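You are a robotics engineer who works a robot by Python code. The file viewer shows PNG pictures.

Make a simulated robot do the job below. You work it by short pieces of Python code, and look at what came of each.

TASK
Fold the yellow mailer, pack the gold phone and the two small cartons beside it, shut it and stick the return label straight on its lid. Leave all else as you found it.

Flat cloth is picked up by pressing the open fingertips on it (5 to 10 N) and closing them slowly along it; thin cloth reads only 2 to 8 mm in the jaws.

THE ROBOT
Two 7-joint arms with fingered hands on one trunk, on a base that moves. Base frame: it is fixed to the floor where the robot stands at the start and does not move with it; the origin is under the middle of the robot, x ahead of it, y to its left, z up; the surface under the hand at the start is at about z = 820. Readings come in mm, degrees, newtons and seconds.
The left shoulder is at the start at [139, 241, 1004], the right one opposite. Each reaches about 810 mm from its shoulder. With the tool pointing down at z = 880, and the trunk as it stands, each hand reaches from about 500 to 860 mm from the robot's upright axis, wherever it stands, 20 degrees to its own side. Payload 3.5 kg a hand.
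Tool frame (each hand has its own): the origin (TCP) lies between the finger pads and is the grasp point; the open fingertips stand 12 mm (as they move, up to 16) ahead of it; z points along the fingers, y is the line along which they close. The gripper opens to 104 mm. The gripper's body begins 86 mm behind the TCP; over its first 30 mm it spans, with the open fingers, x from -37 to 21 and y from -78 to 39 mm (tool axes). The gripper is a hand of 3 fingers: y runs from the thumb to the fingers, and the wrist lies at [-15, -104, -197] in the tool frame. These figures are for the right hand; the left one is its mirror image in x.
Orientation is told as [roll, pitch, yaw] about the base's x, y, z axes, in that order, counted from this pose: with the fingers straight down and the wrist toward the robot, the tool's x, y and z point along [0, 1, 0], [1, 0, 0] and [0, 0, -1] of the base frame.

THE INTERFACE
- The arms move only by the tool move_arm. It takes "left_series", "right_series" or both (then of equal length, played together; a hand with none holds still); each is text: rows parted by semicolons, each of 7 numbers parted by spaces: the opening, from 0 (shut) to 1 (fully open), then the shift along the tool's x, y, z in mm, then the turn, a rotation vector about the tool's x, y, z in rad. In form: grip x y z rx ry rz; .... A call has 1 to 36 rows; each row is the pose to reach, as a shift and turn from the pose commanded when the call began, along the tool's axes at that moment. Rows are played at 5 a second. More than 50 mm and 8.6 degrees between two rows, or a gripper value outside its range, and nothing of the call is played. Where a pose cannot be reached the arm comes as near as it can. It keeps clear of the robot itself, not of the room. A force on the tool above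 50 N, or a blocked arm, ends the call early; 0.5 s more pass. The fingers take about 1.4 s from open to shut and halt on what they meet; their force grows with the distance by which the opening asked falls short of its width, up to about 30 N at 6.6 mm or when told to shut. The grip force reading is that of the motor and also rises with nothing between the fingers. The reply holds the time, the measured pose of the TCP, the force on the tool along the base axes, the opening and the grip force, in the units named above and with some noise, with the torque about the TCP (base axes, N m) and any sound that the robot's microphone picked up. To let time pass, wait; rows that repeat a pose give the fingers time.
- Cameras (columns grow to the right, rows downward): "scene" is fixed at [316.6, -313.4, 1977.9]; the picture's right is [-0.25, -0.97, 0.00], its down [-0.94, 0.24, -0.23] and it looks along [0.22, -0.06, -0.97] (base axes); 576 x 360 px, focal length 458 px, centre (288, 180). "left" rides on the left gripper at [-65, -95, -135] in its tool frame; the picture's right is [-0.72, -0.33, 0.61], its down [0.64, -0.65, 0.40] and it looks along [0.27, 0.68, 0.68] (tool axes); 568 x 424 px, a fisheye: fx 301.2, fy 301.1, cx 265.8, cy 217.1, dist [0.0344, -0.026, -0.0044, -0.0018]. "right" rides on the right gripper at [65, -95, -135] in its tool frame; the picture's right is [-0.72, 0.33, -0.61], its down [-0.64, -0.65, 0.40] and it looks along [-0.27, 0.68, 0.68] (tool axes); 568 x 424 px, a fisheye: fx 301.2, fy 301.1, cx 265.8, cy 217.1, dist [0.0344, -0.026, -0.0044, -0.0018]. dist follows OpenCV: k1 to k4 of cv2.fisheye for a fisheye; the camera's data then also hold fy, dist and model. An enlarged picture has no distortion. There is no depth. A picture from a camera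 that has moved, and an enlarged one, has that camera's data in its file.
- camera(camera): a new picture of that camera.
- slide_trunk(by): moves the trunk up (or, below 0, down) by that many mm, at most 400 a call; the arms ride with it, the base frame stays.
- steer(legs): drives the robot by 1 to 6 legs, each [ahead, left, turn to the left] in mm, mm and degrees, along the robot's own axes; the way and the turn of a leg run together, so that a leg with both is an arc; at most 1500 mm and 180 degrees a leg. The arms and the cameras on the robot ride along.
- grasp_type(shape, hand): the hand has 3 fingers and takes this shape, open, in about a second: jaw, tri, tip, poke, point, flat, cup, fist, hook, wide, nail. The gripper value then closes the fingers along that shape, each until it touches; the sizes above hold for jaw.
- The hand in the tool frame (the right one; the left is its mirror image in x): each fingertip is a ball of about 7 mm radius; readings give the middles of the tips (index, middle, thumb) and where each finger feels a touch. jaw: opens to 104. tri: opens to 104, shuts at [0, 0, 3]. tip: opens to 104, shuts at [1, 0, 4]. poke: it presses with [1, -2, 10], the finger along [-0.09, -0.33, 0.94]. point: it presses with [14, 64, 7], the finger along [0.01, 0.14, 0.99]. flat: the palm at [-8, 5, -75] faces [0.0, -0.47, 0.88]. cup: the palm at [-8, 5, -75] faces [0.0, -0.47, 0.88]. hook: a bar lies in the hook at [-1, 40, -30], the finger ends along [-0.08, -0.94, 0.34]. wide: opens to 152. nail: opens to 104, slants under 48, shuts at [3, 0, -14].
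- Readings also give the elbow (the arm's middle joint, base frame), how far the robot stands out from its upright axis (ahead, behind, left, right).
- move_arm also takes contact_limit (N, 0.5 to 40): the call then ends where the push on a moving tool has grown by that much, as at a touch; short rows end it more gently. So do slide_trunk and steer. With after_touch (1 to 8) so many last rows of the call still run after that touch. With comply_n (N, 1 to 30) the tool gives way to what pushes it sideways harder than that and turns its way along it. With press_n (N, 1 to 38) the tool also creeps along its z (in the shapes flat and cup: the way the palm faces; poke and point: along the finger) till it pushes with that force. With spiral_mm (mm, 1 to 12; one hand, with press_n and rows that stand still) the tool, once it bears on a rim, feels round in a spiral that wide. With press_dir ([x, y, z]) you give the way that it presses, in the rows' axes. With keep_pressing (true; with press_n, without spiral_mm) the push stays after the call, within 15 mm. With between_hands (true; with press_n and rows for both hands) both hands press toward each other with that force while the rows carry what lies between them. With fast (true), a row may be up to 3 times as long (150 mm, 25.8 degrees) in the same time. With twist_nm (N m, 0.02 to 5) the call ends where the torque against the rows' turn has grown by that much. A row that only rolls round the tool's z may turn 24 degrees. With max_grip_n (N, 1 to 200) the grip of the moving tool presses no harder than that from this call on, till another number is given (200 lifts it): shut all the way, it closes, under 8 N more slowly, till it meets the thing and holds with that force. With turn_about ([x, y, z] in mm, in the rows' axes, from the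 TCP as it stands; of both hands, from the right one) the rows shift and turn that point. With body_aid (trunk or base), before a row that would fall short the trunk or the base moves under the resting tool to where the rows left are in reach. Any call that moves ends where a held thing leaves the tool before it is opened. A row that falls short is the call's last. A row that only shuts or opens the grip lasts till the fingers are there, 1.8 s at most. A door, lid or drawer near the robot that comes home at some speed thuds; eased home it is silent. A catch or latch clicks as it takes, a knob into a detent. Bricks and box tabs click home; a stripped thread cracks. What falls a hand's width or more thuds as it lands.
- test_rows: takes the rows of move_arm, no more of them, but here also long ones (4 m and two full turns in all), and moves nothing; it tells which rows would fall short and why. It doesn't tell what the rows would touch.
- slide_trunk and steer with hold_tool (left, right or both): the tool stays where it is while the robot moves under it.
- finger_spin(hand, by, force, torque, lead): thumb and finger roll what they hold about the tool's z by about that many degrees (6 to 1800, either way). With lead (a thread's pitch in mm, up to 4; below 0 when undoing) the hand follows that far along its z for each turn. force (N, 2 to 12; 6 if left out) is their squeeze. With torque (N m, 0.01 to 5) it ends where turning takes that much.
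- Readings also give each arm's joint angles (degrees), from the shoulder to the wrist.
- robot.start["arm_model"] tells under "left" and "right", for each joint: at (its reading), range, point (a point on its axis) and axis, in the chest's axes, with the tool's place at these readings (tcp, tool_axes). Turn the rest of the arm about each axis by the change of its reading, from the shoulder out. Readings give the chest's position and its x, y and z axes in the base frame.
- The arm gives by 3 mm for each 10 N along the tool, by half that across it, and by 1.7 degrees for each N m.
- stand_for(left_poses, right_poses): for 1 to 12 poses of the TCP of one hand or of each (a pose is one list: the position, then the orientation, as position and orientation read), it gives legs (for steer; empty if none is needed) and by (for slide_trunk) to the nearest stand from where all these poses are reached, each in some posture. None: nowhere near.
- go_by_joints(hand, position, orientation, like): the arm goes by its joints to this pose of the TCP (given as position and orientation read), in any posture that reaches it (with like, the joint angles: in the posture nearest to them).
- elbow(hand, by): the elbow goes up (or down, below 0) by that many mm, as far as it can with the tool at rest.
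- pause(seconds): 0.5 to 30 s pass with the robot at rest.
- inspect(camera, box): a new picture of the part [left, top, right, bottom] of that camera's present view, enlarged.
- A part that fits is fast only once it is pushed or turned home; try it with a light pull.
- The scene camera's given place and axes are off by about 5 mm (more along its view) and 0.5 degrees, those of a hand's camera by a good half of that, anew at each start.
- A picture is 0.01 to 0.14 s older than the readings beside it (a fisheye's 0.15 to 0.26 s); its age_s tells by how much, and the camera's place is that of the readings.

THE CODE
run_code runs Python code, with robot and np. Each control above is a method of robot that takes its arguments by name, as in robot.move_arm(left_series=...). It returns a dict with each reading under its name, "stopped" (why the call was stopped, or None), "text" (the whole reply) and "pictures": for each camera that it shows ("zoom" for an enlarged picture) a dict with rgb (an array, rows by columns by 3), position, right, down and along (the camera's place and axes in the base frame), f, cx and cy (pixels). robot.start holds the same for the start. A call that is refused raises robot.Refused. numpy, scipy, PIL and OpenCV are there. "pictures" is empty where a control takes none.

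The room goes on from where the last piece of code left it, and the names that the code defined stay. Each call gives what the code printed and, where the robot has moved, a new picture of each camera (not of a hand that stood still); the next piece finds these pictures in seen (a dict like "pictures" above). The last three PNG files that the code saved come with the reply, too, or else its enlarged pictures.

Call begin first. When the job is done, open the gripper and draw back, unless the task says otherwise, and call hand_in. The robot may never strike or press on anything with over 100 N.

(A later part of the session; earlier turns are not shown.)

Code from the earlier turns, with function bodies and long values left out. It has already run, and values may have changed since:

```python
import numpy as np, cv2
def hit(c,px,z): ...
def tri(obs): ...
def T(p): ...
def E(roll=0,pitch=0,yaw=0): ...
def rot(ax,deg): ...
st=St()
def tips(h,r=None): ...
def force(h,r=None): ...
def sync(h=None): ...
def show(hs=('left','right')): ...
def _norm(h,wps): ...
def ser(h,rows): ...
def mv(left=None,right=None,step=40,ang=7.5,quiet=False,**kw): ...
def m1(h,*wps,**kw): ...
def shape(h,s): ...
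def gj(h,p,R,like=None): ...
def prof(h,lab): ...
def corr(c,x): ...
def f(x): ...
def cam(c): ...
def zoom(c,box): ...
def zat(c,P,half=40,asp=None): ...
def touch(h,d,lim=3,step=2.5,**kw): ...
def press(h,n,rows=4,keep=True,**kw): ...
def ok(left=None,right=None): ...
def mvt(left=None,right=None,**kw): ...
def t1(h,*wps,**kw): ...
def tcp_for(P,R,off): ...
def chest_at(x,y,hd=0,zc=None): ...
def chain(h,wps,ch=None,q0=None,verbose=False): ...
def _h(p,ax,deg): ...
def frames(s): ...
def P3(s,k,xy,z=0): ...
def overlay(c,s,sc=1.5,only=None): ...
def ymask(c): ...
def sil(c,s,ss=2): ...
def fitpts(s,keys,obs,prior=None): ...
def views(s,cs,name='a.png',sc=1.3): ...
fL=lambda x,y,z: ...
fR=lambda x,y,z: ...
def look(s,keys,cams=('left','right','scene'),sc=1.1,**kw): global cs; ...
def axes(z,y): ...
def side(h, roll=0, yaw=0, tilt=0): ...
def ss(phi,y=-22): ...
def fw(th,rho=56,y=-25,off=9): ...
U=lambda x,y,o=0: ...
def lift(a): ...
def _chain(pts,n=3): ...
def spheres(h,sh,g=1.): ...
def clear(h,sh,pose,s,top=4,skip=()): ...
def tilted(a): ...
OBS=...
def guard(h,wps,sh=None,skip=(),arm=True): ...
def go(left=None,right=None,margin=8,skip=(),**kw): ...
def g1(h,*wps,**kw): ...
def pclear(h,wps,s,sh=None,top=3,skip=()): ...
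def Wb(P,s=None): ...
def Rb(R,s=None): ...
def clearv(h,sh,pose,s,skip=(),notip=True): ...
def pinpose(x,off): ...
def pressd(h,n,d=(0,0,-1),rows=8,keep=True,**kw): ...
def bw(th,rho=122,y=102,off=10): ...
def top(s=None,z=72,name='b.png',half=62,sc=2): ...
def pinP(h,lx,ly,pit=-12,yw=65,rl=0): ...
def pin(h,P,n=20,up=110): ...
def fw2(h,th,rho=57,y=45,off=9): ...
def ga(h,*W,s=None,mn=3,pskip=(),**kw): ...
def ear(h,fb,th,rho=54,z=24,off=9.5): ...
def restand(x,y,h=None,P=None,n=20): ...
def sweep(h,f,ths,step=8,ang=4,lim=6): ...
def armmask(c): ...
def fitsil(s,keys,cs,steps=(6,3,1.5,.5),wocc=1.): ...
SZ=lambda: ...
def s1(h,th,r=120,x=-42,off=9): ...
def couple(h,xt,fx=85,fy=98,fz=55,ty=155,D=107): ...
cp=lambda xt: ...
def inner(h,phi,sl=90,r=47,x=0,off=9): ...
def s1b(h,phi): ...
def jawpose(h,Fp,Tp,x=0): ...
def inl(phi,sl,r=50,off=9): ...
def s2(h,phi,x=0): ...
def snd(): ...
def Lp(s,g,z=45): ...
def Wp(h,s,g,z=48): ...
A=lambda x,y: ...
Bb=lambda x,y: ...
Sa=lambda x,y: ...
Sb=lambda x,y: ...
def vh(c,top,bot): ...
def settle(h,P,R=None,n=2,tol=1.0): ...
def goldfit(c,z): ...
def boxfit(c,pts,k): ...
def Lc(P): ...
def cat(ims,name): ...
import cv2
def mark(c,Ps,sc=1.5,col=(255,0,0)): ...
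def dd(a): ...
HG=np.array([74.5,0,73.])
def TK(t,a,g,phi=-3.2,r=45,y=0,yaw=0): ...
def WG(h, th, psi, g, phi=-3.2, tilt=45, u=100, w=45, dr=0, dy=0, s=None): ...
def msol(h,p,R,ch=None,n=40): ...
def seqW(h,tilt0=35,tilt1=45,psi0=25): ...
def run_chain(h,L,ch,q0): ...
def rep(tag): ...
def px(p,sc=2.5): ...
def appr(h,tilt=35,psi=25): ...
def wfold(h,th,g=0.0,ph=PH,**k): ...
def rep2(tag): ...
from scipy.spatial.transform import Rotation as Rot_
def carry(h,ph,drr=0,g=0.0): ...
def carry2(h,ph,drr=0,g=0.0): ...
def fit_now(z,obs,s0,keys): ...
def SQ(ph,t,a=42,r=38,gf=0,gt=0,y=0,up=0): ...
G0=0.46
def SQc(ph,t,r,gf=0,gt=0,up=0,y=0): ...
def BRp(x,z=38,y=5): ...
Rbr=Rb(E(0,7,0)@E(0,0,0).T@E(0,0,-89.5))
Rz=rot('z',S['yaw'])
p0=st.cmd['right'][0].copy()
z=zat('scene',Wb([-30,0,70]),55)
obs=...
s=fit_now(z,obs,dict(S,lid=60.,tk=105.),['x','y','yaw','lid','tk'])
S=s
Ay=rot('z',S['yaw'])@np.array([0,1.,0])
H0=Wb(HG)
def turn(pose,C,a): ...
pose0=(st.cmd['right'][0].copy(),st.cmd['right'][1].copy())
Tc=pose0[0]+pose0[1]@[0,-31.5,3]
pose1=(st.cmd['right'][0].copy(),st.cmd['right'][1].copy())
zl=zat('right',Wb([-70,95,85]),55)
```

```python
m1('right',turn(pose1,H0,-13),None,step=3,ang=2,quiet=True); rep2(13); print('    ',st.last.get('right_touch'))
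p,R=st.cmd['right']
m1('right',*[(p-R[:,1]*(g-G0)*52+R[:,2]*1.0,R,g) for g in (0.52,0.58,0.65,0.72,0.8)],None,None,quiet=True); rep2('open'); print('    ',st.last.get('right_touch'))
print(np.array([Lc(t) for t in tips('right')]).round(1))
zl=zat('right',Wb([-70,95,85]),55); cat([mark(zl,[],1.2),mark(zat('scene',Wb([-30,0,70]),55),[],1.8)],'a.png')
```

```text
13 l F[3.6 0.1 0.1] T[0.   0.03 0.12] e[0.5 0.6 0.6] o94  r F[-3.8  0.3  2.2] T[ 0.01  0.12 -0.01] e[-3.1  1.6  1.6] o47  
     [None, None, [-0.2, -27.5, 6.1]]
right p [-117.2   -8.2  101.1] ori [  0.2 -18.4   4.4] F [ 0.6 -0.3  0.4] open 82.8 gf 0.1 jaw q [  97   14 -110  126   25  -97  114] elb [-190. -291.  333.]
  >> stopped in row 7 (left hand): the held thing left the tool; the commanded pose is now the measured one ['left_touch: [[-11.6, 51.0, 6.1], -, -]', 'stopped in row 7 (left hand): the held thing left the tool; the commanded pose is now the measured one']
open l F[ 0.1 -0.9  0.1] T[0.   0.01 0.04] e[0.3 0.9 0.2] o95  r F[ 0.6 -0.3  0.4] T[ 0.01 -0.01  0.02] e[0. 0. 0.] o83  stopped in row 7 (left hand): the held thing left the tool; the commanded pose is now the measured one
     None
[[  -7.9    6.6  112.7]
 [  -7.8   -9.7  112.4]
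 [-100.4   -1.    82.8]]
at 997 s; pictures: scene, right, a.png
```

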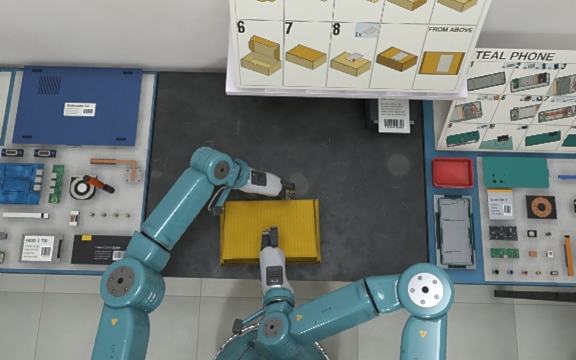

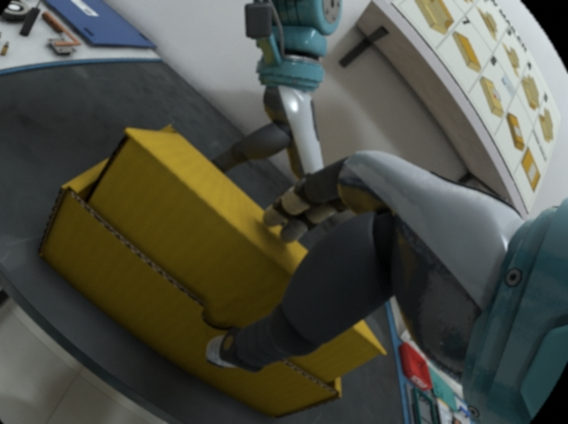

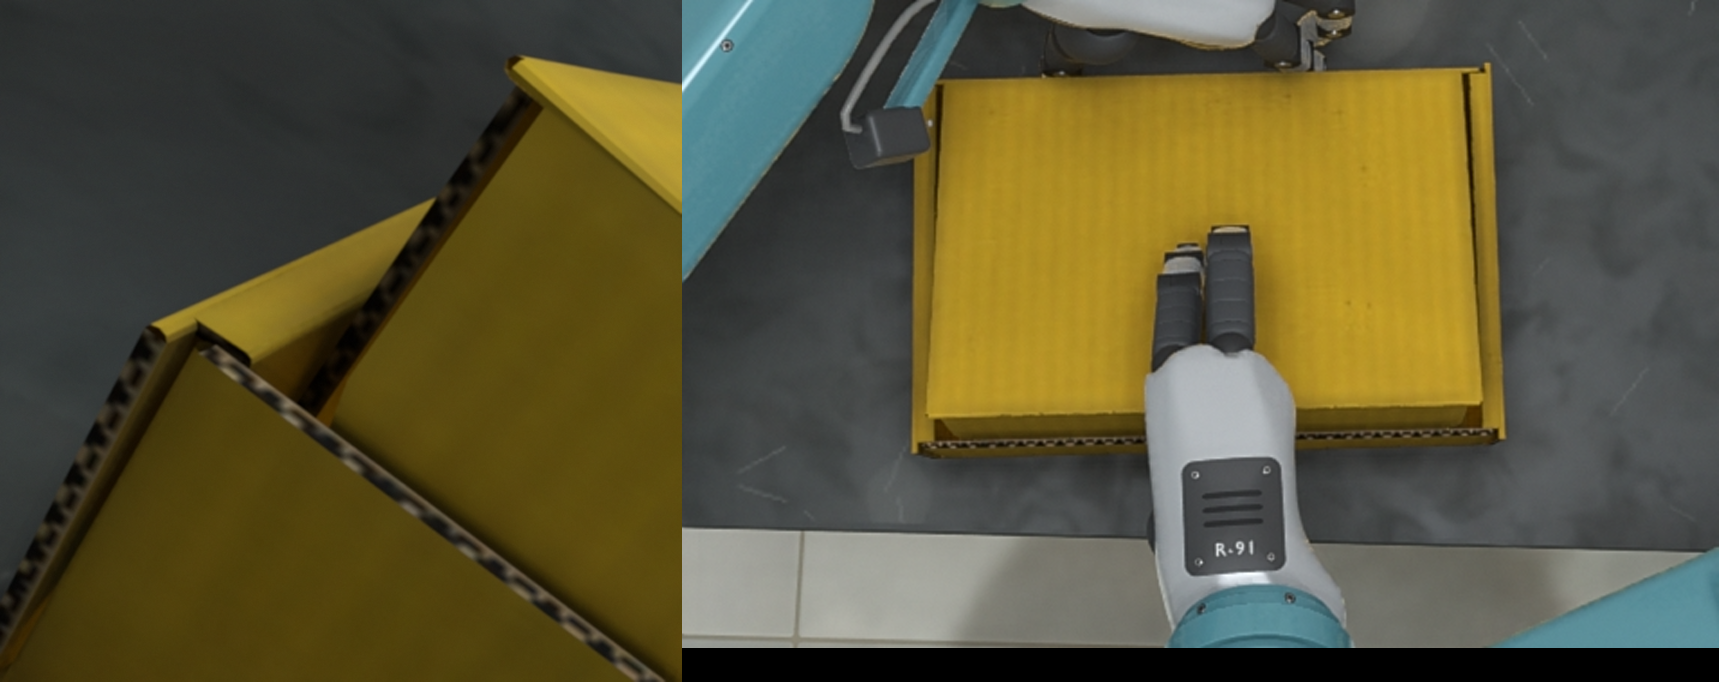

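```python
sync()
S.update(lid=72.,tk=103.,x=-63.3,yaw=2.8)
g1('left',BRp(103,45),BRp(105,130,60),([15,200,170],Rbr,0.9),([-110,235,150],E(0,0,-80),1.0),quiet=True)
def FP(lx,z,ly=0,pit=0,g=0.35):
    R=Rb(E(0,pit,0)); return (Wb([lx,ly,z])-R@[-2,g*52+7,3.5],R,g)
W=[st.cmd['right'][0]+[0,0,25],FP(-42,140),FP(-42,126)]
print(ok(right=W+[FP(-48,80)]),pclear('right',W,S))
m1('right',*W,step=15,quiet=True)
for zz,lx in ((116,-43),(106,-45),(98,-46),(92,-47),(88,-47),(85,-47)):
    m1('right',FP(lx,zz),None,step=3,contact_limit=9,quiet=True); print(zz,force('right').round(1),Lc(tips('right')[1]).round(1),st.last.get('right_touch'),st.last['stopped']); snd()
    if not st.ok or force('right')[2]>10: break
views(dict(S,lid=88.,tk=92.),[cam('left'),cam('right'),SZ()],'a.png',1.1)
```

```text
True [('middle/lid', (5.0, '6/6')), ('index/lid', (5.0, '6/6')), ('index/tk', (13.0, '6/6'))]
116 [ 0.  -0.8  2. ] [-42.4  -8.8 116. ] [None, [-9.6, 23.7, 11.7], None] None
106 [0.9 0.  2. ] [-44.4  -8.7 106.7] [None, [-9.1, 24.5, 11.7], None] None
98 [ 0.6 -0.2  3.4] [-44.8  -9.1  98.3] [None, [-9.0, 23.6, 11.4], None] None
92 [1.1 0.  2.4] [-46.9  -8.4  92.5] [None, [-8.1, 24.3, 12.0], None] None
88 [ 1.2 -0.3  1.5] [-48.6 -10.   88.8] [[10.1, 27.7, 11.9], None, None] None
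85 [-0.4 -0.5  3. ] [-48.8  -9.4  86.3] [[9.6, 26.4, 12.9], None, None] None
at 1009 s; pictures: scene, right, left, a.png
```

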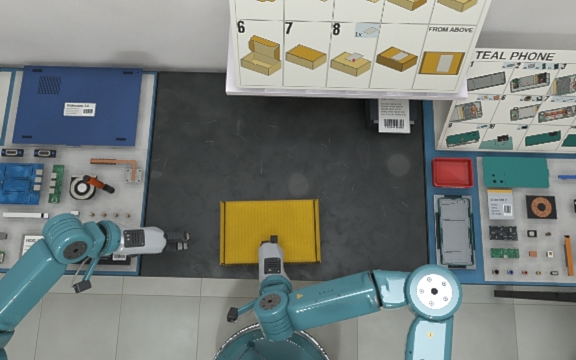

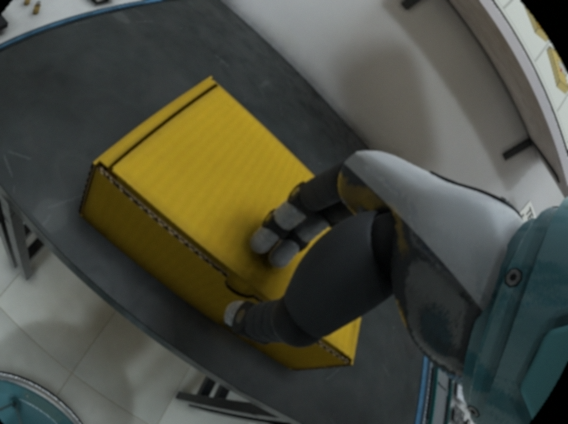

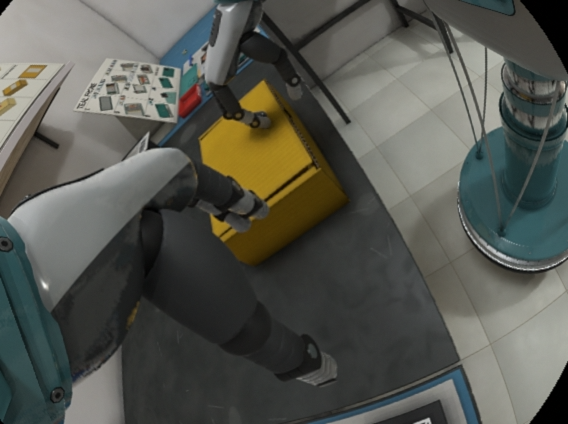

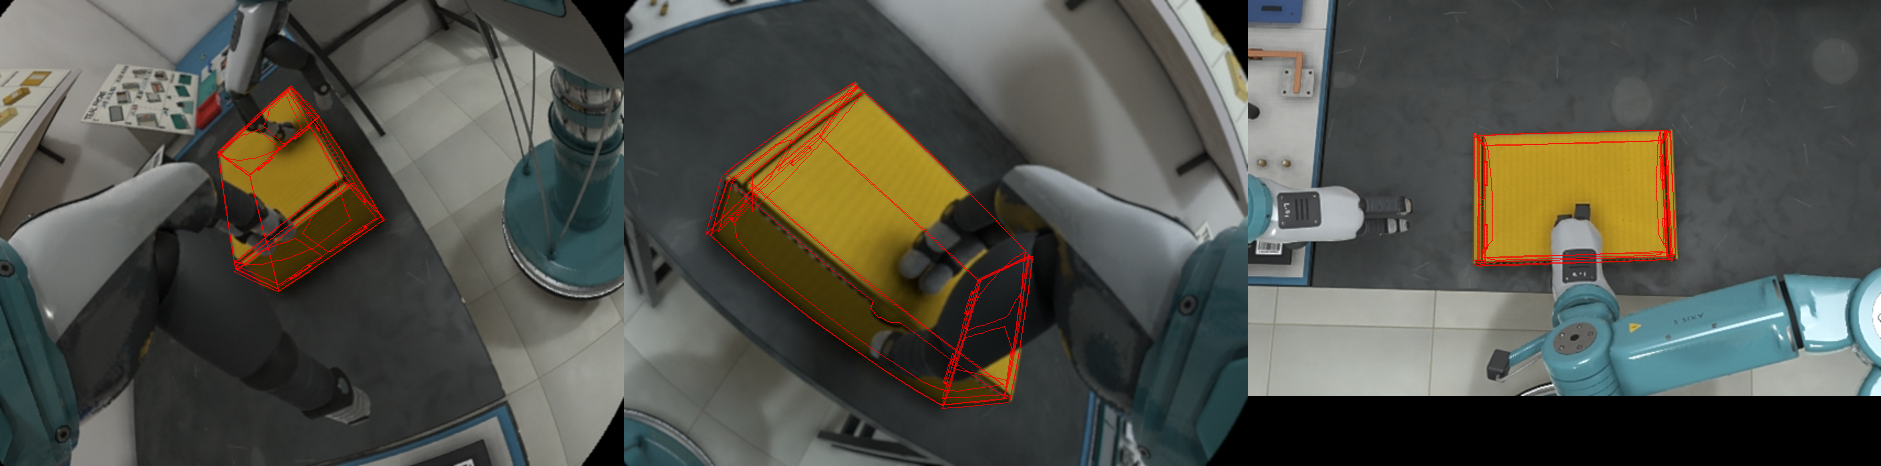

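```python
for zz in (83.5,82,80.5,79,77.5,76):
    m1('right',FP(-47,zz),None,None,step=1,quiet=True); print(zz,force('right').round(1),Lc(tips('right')[1]).round(1),st.last['stopped']); snd()
    if not st.ok or force('right')[2]>7.5: break
zl=zat('right',Wb([-70,95,75]),45); z2=zat('left',Wb([-60,105,75]),45); cat([mark(zl,[],1.3),mark(z2,[],1.3)],'a.png')
print(st.last['text'][-300:])
```

```text
83.5 [-0.5 -0.4  1.7] [-47.4  -9.2  83.8] None
82 [ 0.4 -0.2  1.5] [-46.6  -8.2  83.1] None
80.5 [-0.2  0.3  2.5] [-46.   -9.2  80.1] None
79 [-0.6 -0.4  0.7] [-46.   -9.5  79.7] None
77.5 [-0.9 -0.6  2.4] [-45.   -9.4  77.6] None
76 [-0.6 -1.6  5.7] [-45.4  -9.   77.7] None
rn about the tool's z of: [80.0, -70.0]
trunk travel left (down, up): [-271.0, 483.0]
robot x, y, heading: [-46.8, -171.6, -15.9]
stands out: [504.0, 240.0, 574.0, 358.0]
chest position: [7.2, -186.6, 1176.8]
chest axes: [[0.952, -0.2655, -0.1523], [0.2687, 0.9632, 0.0001], [0.1467, -0.041, 0.9883]]
at 1018 s; pictures: scene, right, a.png
```

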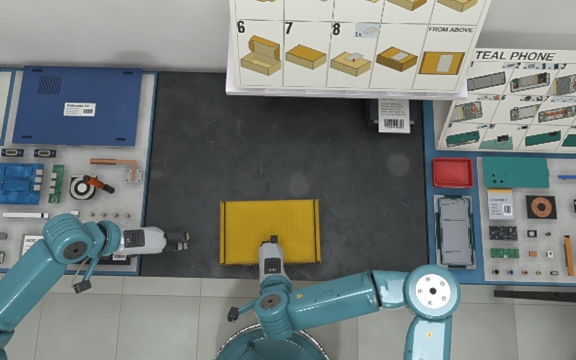

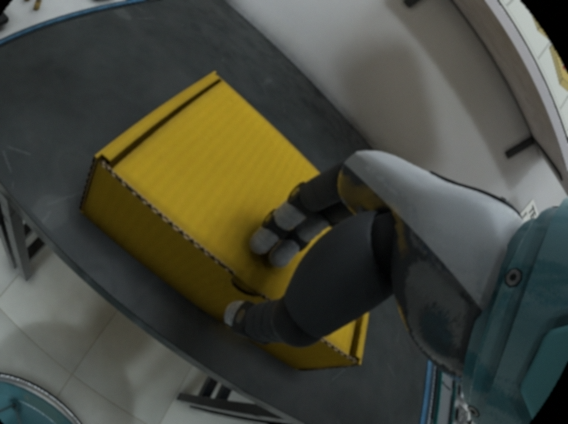

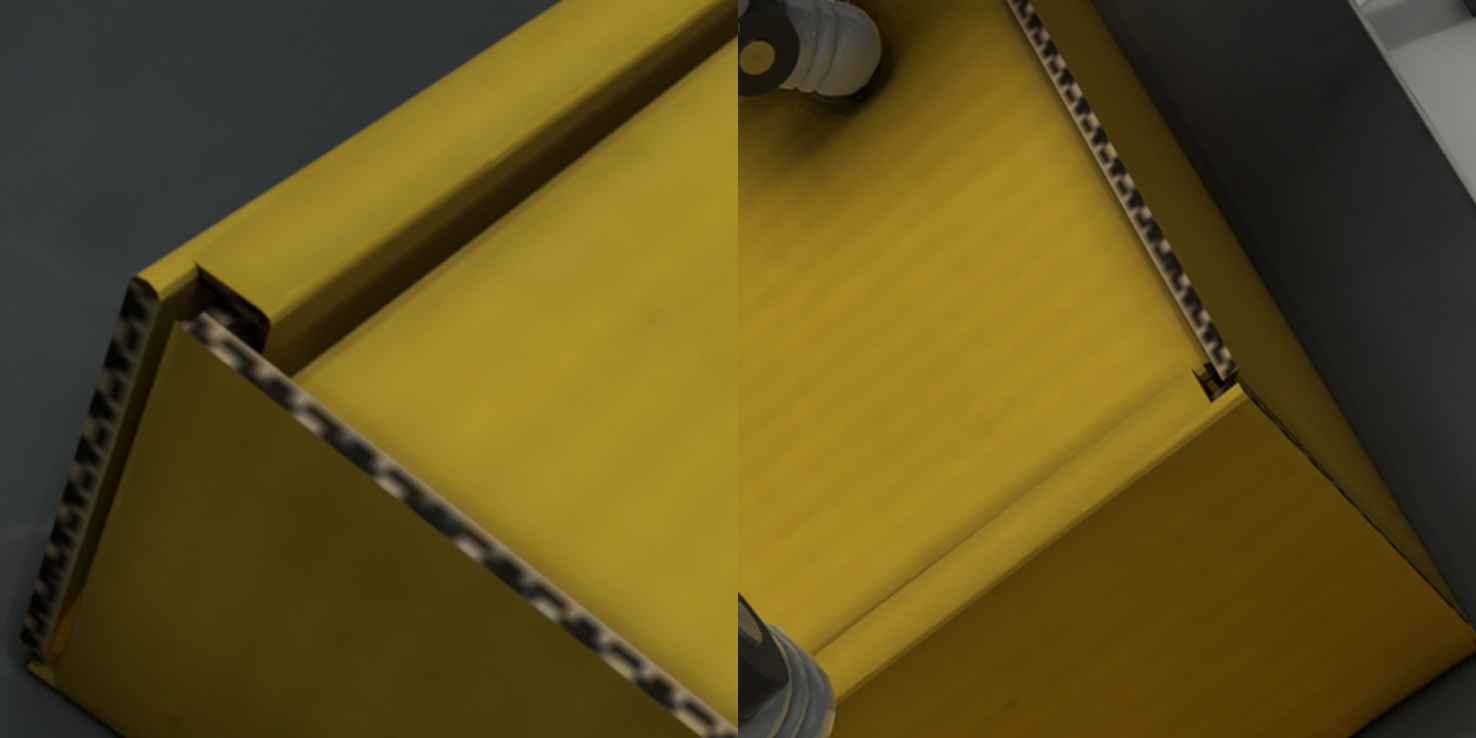

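```python
for zz in (79,82,85,90,100):
    m1('right',FP(-47,zz),None,None,step=1.5,quiet=True); print(zz,force('right').round(1),Lc(tips('right')[1]).round(1),st.last.get('right_touch'))
m1('right',FP(-47,125),quiet=True)
r=robot.pause(seconds=3); st.last=r
zl=zat('right',Wb([-70,95,75]),45); z2=zat('left',Wb([-60,105,75]),45); cat([mark(zl,[],1.3),mark(z2,[],1.3)],'a.png')
```

```text
79 [-0.6  1.3  0.7] [-44.9  -9.8  79.3] [[10.0, 27.5, 12.7], None, None]
82 [-0.3 -0.3  0.6] [-44.6 -10.4  81.1] None
85 [ 0.4 -0.3  0.5] [-45.5 -10.7  84.5] None
90 [-0.  -0.2 -0.2] [-45.5  -9.2  88.2] None
100 [-0.4  0.2 -0.2] [-46.3 -10.2  99.2] None
at 1029 s; pictures: scene, right, a.png
```

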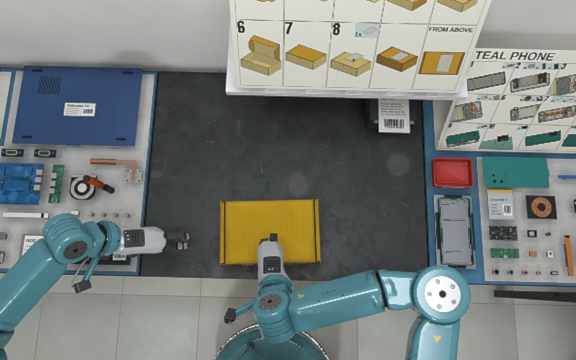

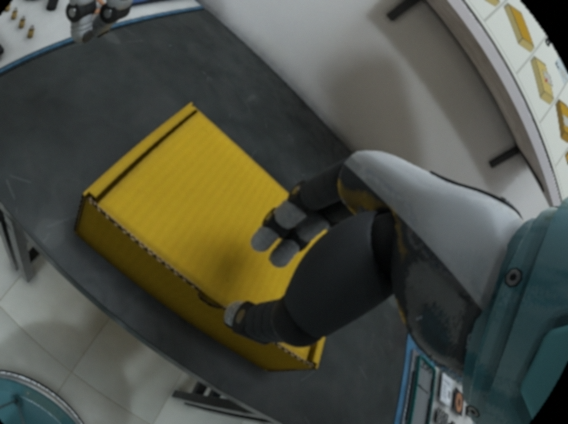

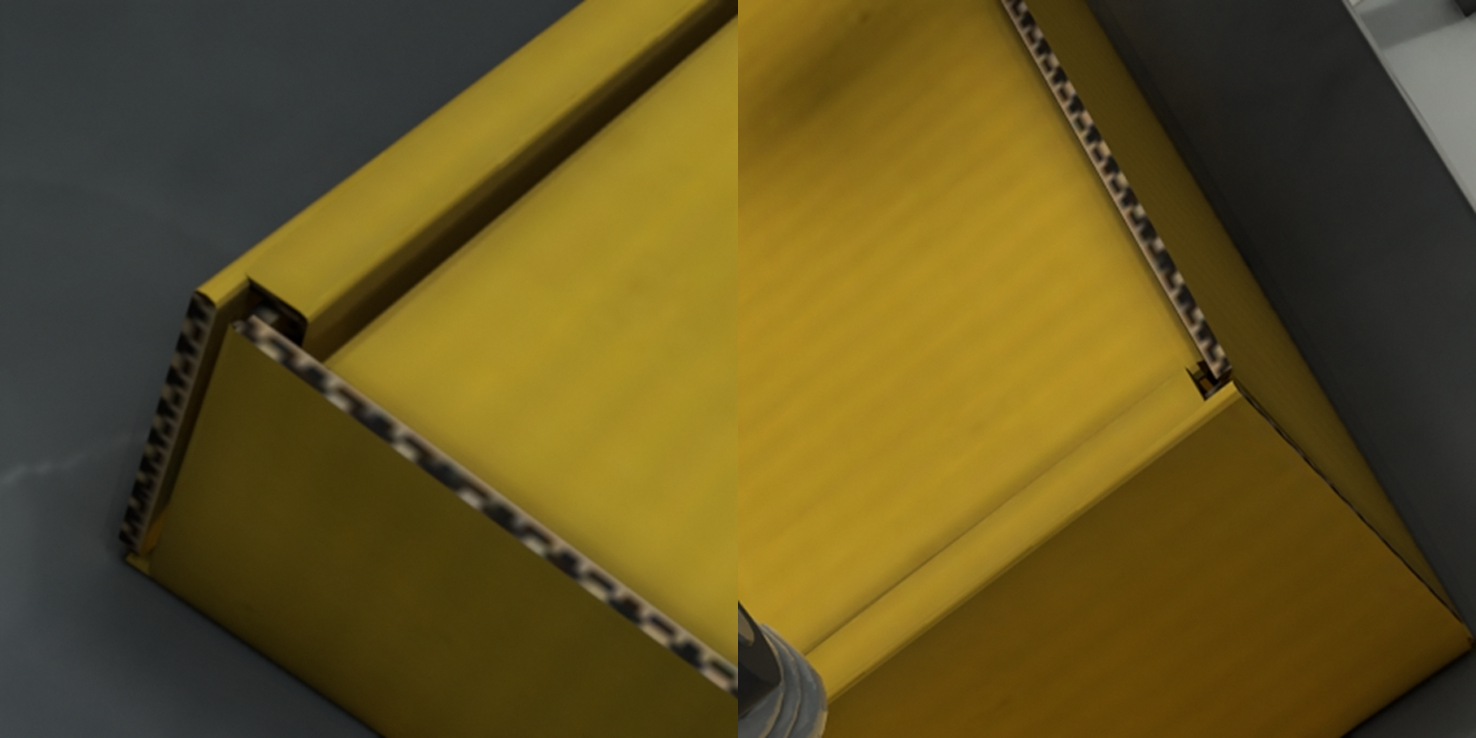

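```python
S.update(lid=92.,tk=88.,WL=90.,WR=90.)
W=[([-90,-60,150],E(0,0,35),0.35),([-40,-200,150],E(0,0,40),0.35),([60,-290,150],E(0,-35,10),0.35)]
print(ok(right=W),guard('right',W,skip=('cartons',)))
OBS.pop('cartons',None)
g1('right',*W); 
zs=zat('scene',[225,-305,90],30); zr=zat('right',[230,-305,90],70)
cat([mark(zs,[],1.8),mark(zr,[],1.4)],'a.png')
```

```text
True [((120, 'middle', 12), 'shelf'), ((123, 'middle', 12), 'printer')]
right p [  60.4 -290.1  150.8] ori [  0.1 -35.   10. ] F [ 0.4 -0.1 -0.2] open 37.8 gf 0.1 jaw q [ 76  66 -81 109   7 -33  78] elb [-354. -509.  300.]
at 1037 s; pictures: scene, right, a.png
```

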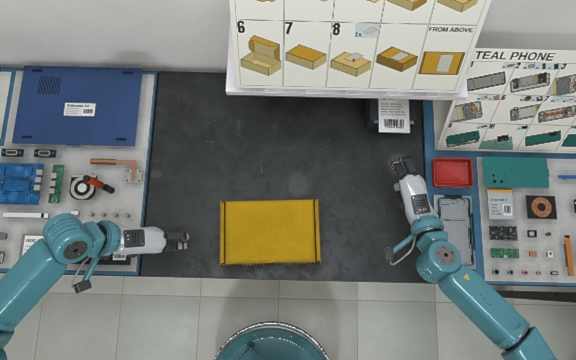

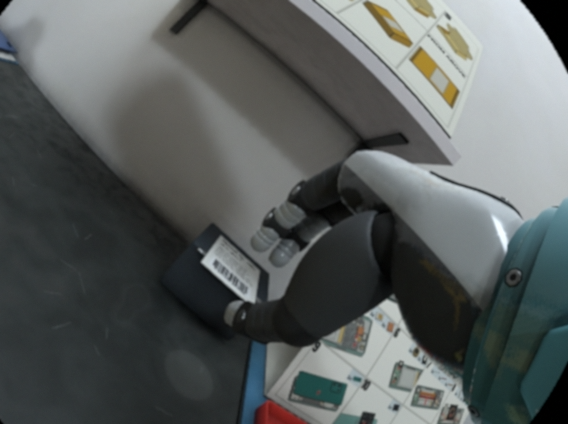

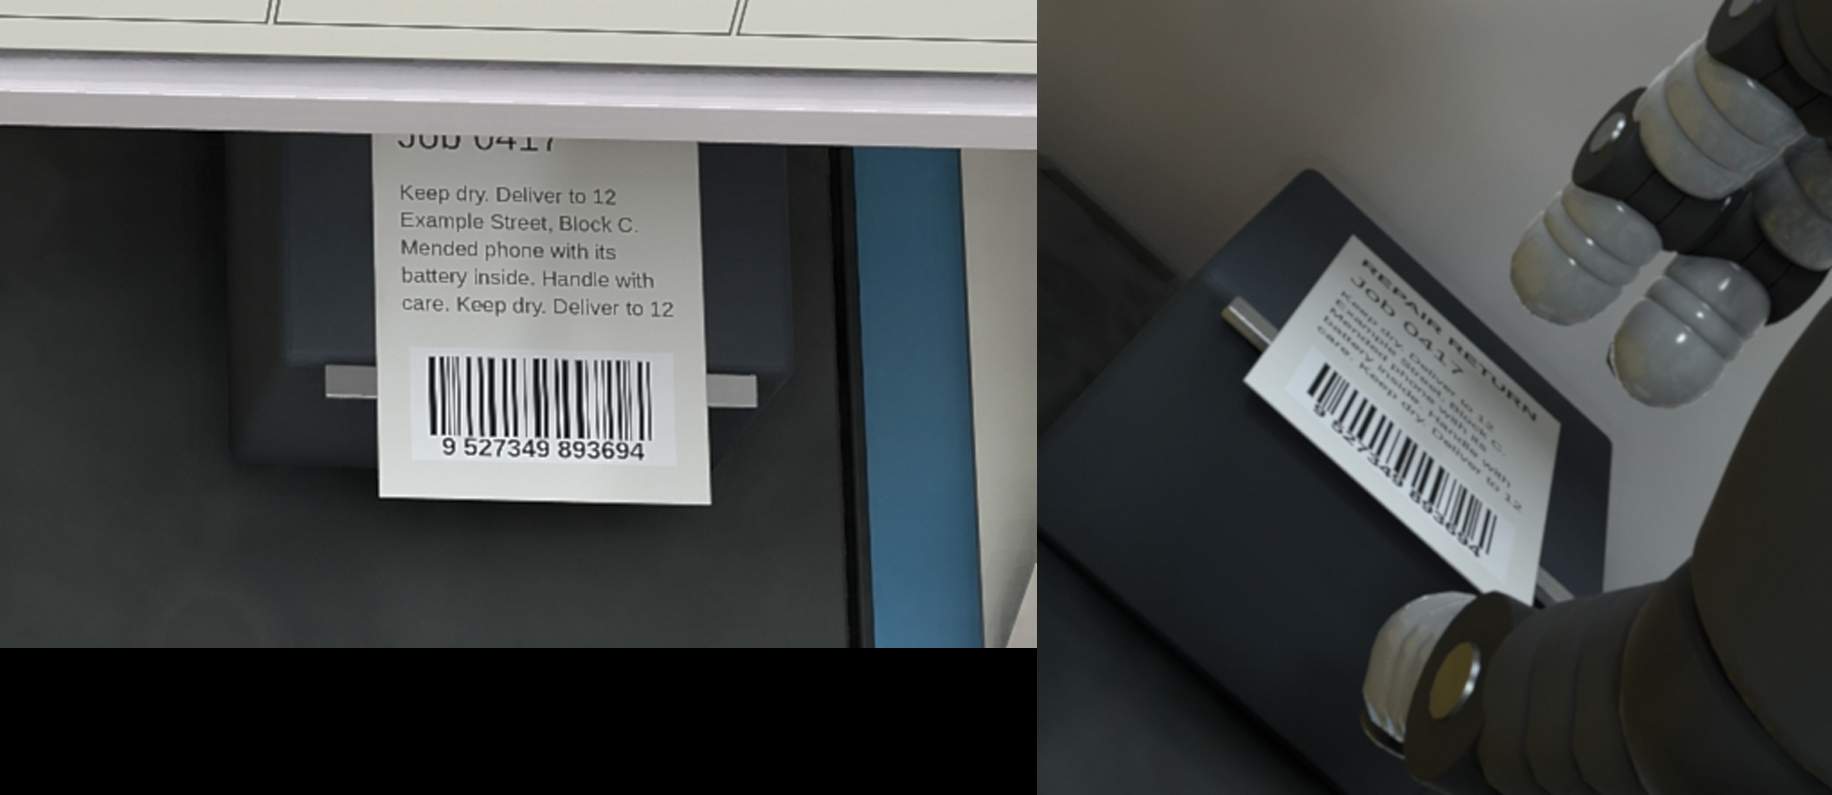

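```python
def TT(o): 
    P,e=tri(o); return T(P).round(1),np.round(e,1)
print('FL',TT([(zs,px((380,496),1.8)),(zr,px((1244-1037,381),1.4))]))
print('barL',TT([(zs,px((326,397),1.8)),(zr,px((1222-1037,311),1.4))]))
W=[([100,-360,190],E(0,-30,-5),0.35)]
print(ok(right=W),guard('right',W))
g1('right',*W,quiet=True); m1('right',None,None,quiet=True)
zr2=zat('right',[235,-305,90],75)
W=[([100,-360,110],E(0,-75,0),0.35)]
print(ok(right=W),guard('right',W))
g1('right',*W,quiet=True); m1('right',None,None)
zr3=zat('right',[235,-305,90],75)
cat([mark(zr2,[],1.6),mark(zr3,[],1.6)],'a.png')
```

```text
FL (array([ 189.6, -271.6,   75.7]), array([1.2, 1.2]))
barL (array([ 214.4, -259.7,   73.2]), array([1.7, 1.7]))
True [((61, 'index', 2), 'shelf'), ((106, 'middle', 2), 'board2')]
True [((-8, 'forearm', 3), 'rtray'), ((86, 'middle', 0), 'shelf')]
Traceback (most recent call last):
  File "code177", line 11, in <module>
    g1('right',*W,quiet=True); m1('right',None,None)
    ~~^^^^^^^^^^^^^^^^^^^^^^^
Exception: too near right [((-8, 'forearm', 3), 'rtray'), ((86, 'middle', 0), 'shelf')]
at 1041 s; pictures: scene, right, 1244_zoom.png
```

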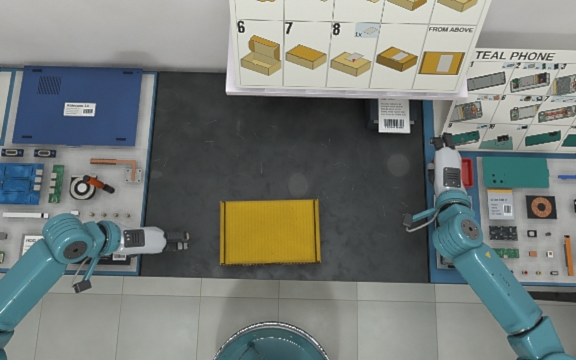

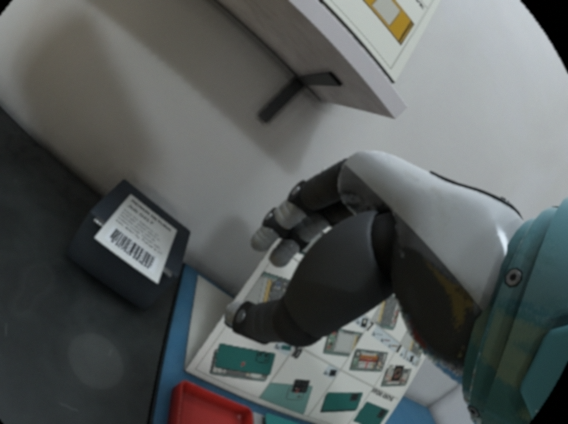

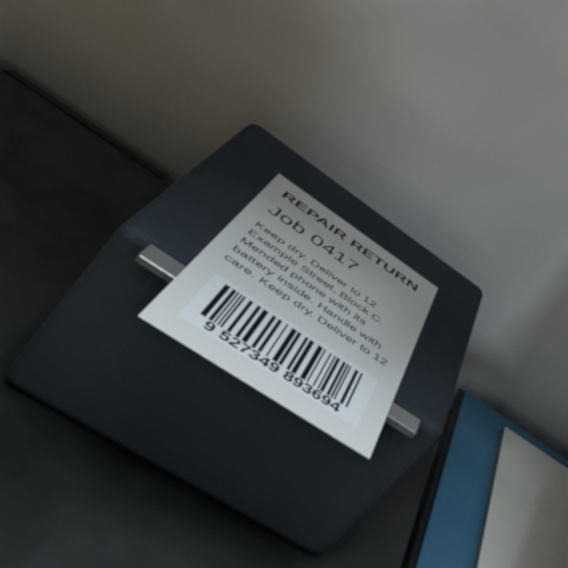

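```python
print('FL',TT([(zs,px((380,496),1.8)),(zr,px((1244-1037,381),1.4)),(zr2,(138,315))]),TT([(zs,px((380,496),1.8)),(zr2,(138,315))]))
print('FR',TT([(zs,px((711,504),1.8)),(zr2,(370,459))]))
print('BL',TT([(zr,px((1352-1037,236),1.4)),(zr2,(279,174))]))
print('BR',TT([(zr,px((1560-1037,424),1.4)),(zr2,(438,289))]))
print('barL',TT([(zs,px((326,397),1.8)),(zr2,(137,257))]),'barR',TT([(zs,px((757,406),1.8)),(zr2,(415,433))]))
for zz in (74,76,78,80):
    print(zz,[T(hit(zr2,p,820+zz))[:2].round(1).tolist() for p in ((138,315),(370,459),(438,289),(279,174))],[T(hit(zs,px(p,1.8),820+zz))[:2].round(1).tolist() for p in ((380,496),(711,504),(697,142),(372,134))])
print('printer base',T(hit(zr2,(8,383),820)).round(1),T(hit(zr2,(318,553),820)).round(1),T(hit(zs,px((235,464),1.8),820)).round(1))
```

```text
FL (array([ 189.3, -271.2,   75.8]), array([1.6, 0.8, 0.7])) (array([ 189.1, -271.6,   76.2]), array([1.1, 1.1]))
FR (array([ 189.3, -348.1,   76.1]), array([1.4, 1.4]))
BL (array([ 303.7, -270. ,   75.1]), array([0.3, 0.3]))
BR (array([ 301.6, -345.5,   76.4]), array([0.6, 0.6]))
barL (array([ 213.8, -260. ,   74. ]), array([1.3, 1.3])) barR (array([ 214.1, -359.8,   74.7]), array([1.8, 1.8]))
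74 [[191.2, -270.4], [191.5, -347.3], [305.7, -346.8], [305.6, -270.2]] [[190.3, -273.2], [190.1, -350.1], [280.2, -350.7], [280.4, -273.8]]
76 [[188.6, -270.6], [189.0, -346.6], [302.0, -346.1], [301.9, -270.4]] [[189.6, -272.8], [189.4, -349.5], [279.3, -350.1], [279.5, -273.4]]
78 [[186.1, -270.7], [186.5, -346.0], [298.3, -345.5], [298.1, -270.5]] [[188.9, -272.3], [188.7, -348.9], [278.4, -349.5], [278.6, -273.0]]
80 [[183.6, -270.9], [183.9, -345.3], [294.5, -344.8], [294.4, -270.7]] [[188.2, -271.9], [188.0, -348.4], [277.5, -349.0], [277.7, -272.5]]
printer base [ 223.1 -251.5    0. ] [ 225.4 -367.1    0. ] [ 224.2 -253.5    0. ]
at 1041 s; pictures: none, as the robot has not moved
```

```python
z1=zoom('scene',[412,42,472,80]); z2=zoom('scene',[368,40,428,78])
cat([mark(z1,[],1.65),mark(z2,[],1.65)],'a.png')
```

```text
at 1043 s; pictures: a.png
```

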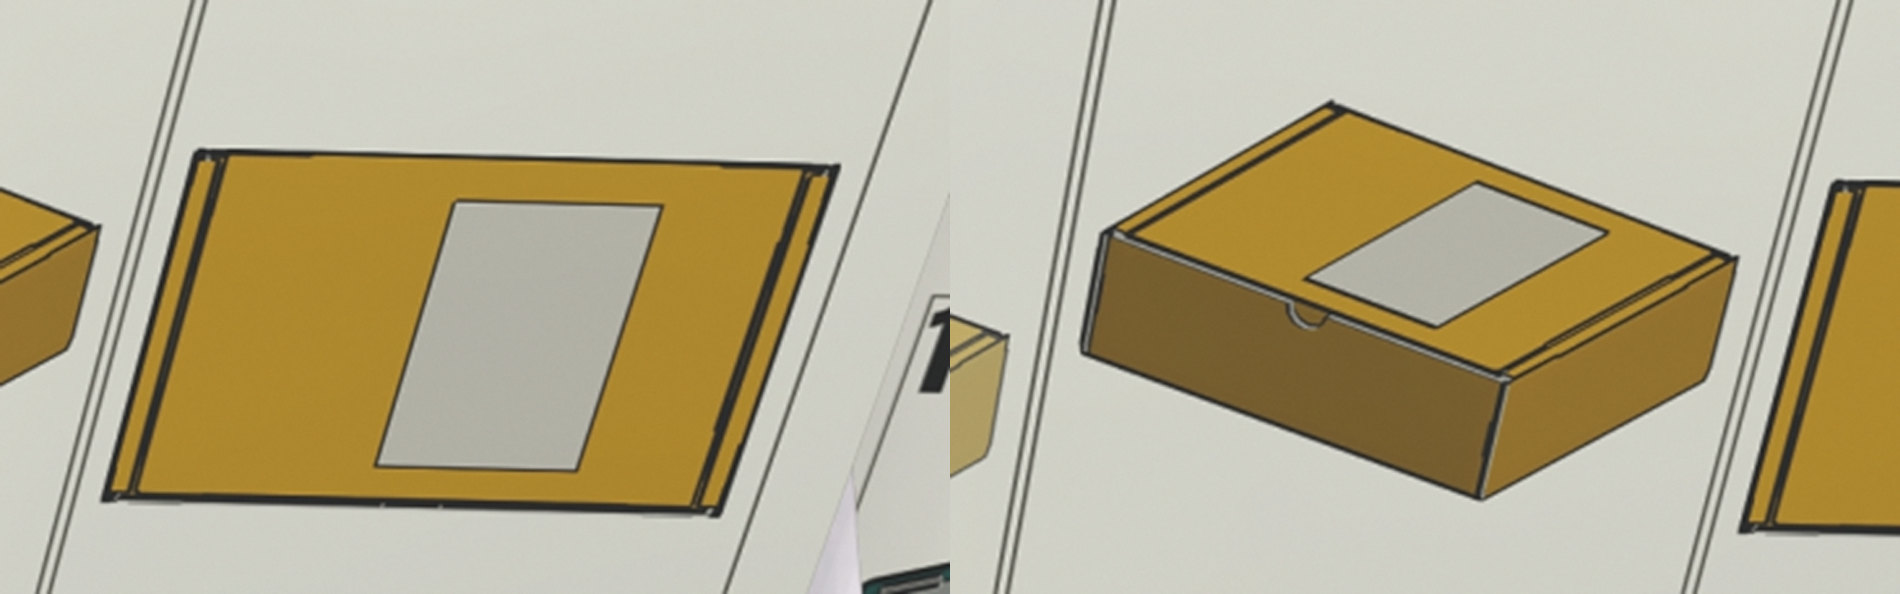

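```python
src=np.float32([(104,499),(197,151),(838,166),(718,515)]); dst=np.float32([(-75.5,117.5),(75.5,117.5),(75.5,-117.5),(-75.5,-117.5)])
Hm=cv2.getPerspectiveTransform(src,dst)
q=cv2.perspectiveTransform(np.float32([[(375,465),(456,201),(663,206),(577,471)]]),Hm)[0]; print(q.round(1),q.mean(0))
src=np.float32([(1103,232),(1332,102),(1737,258),(1510,381)])
Hm=cv2.getPerspectiveTransform(src,dst)
q=cv2.perspectiveTransform(np.float32([[(1306,279),(1477,182),(1608,232),(1437,327)]]),Hm)[0]; print(q.round(1),q.mean(0))
z=zat('scene',Wb([0,0,70]),50); cat([mark(z,[],2.5)],'b.png')
```

```text
[[-57.2  18.2]
 [ 57.3  17.5]
 [ 57.2 -58.8]
 [-57.5 -58.8]] [ -0.04551792 -20.469872  ]
[[-55.6  19.5]
 [ 58.8  20.6]
 [ 58.9 -55.7]
 [-55.4 -56.5]] [  1.6457319 -18.039925 ]
at 1046 s; pictures: b.png
```

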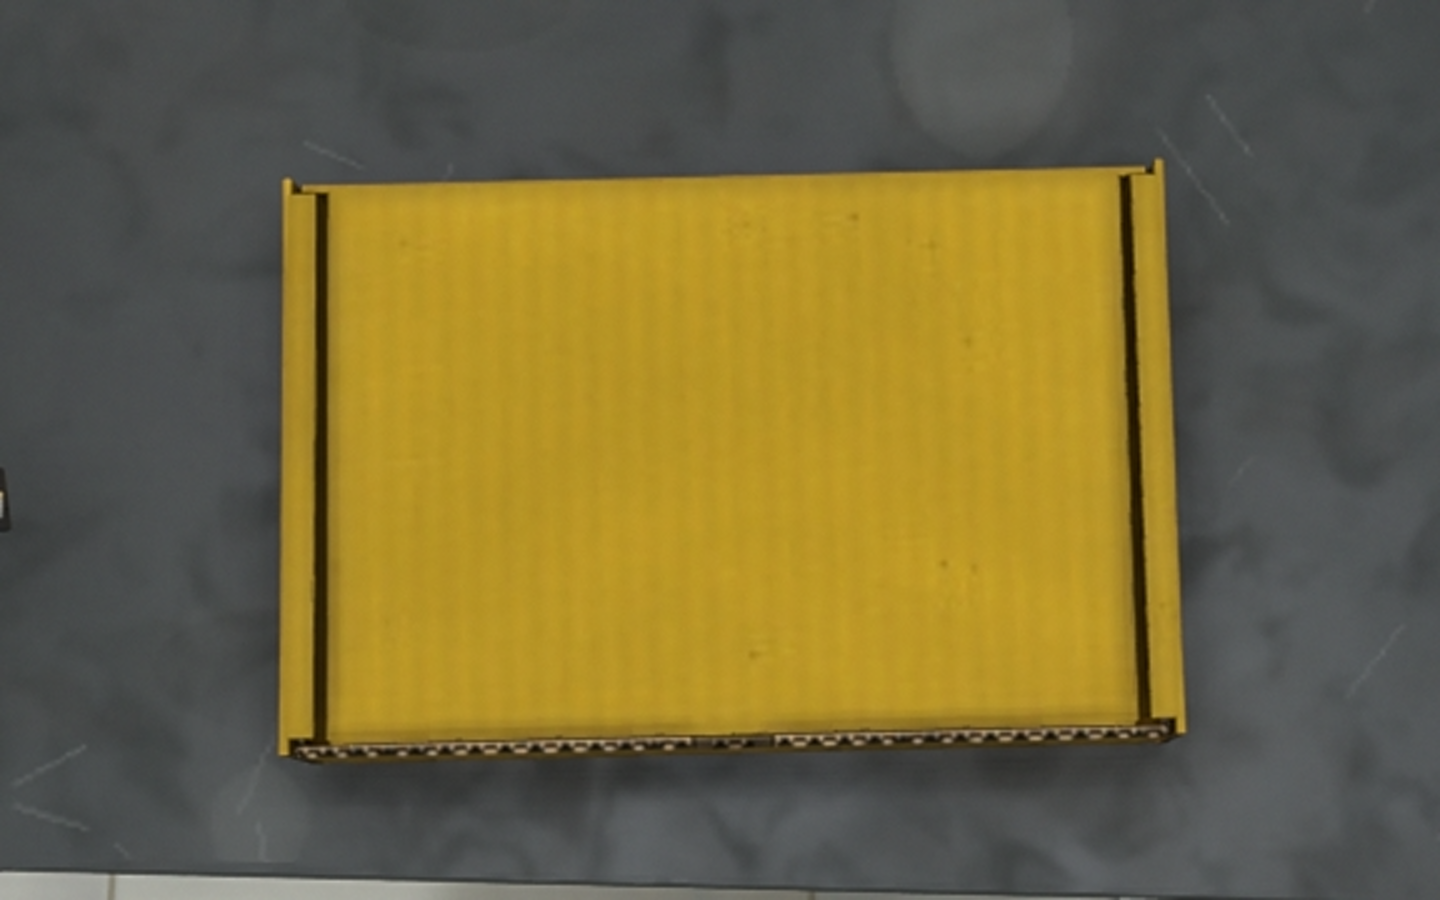

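```python
obs=[(('box',(75.3,117.5),76),(283,179)),(('box',(75.3,-117.5),76),(1163,159)),(('box',(-75.3,117.5),76),(279,754)),(('box',(-75.3,-117.5),76),(1186,732))]
S=fit_now(z,obs,S,['x','y','yaw']); print(S)
OBS['printer']=([213,-370,0],[350,-250,76])
def RU(pit=0,yaw=0,roll=180):
    # fingers forward, pitched down by pit; roll 0 = thumb under, 180 = thumb on top (turned through thumb-outside)
    R=E(0,-90,0)@rot('z',-roll)
    return rot('z',yaw)@rot('y',pit)@R
print(RU().round(2),RU(roll=90).round(2))
PL=np.array([200.,-309.5,76.])
W=[([70,-300,190],RU(35,0,0),0.3),([70,-280,190],RU(25,0,60)),([70,-280,170],RU(15,0,120)),([90,-300,120],RU(5,0,180)),([150,-309.5,76],RU(0,-0.3),0.25),PL]
print(ok(right=W),guard('right',W))
show(('right',))
```

```text
[ 0.   0.3  0.1  0.4 -0.4 -0.2  0.3 -0.5]
{'x': -63.7, 'y': -6.6, 'yaw': 2.5, 'F': 90.0, 'Bk': 90.0, 'FL': 90.0, 'FR': 90.0, 'BL': 90.0, 'BR': 90.0, 'SL': 90.0, 'SR': 90.0, 'IL': 180.0, 'IR': 180.0, 'lid': 92.0, 'WL': 90.0, 'WR': 90.0, 'tk': 88.0}
[[-0. -0.  1.]
 [-1.  0.  0.]
 [-0. -1. -0.]] [[-0.  0.  1.]
 [ 0.  1.  0.]
 [-1.  0. -0.]]
True [((1, 'middle', 25), 'printer'), ((74, 'middle', 0), 'shelf')]
right p [ 100.8 -360.7  192.3] ori [ -0.2 -30.   -4.9] F [-0.1 -0.3  0.8] open 37.8 gf 0.0 jaw q [ 86  63 -81 100  25 -45  68] elb [-331. -501.  322.]
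at 1048 s; pictures: scene
```

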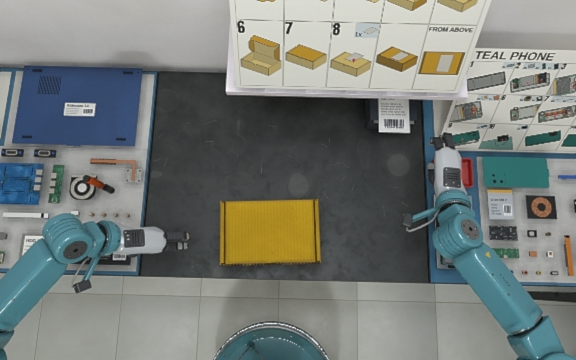

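```python
g1('right',*W[:4],quiet=True)
m1('right',W[4],step=20,contact_limit=3,quiet=True)
print(settle('right',[160,-309.5,76.])); show(('right',)); print(tips('right').round(1))
LB=[[189.3,-271.5,76],[189.3,-348.3,76],[303,-348,76],[303,-271.5,76]]
zr=zat('right',[205,-309,76],90)
cat([mark(zr,LB+list(tips('right')),1.6),mark(zat('scene',[200,-309,76],35),LB+list(tips('right')),1.7)],'a.png')
```

```text
[-1.  -1.4  0.8]
right p [ 159.  -310.9   76.8] ori [  14.7   89.9 -165.4] F [-0.  -0.3 -0.3] open 26.8 gf 0.0 jaw q [  74   43  -84   78 -153   39   64] elb [-269. -430.  255.]
[[ 162.8 -317.3   56.1]
 [ 163.6 -300.4   55.6]
 [ 162.5 -310.3   98.3]]
at 1063 s; pictures: scene, right, a.png
```

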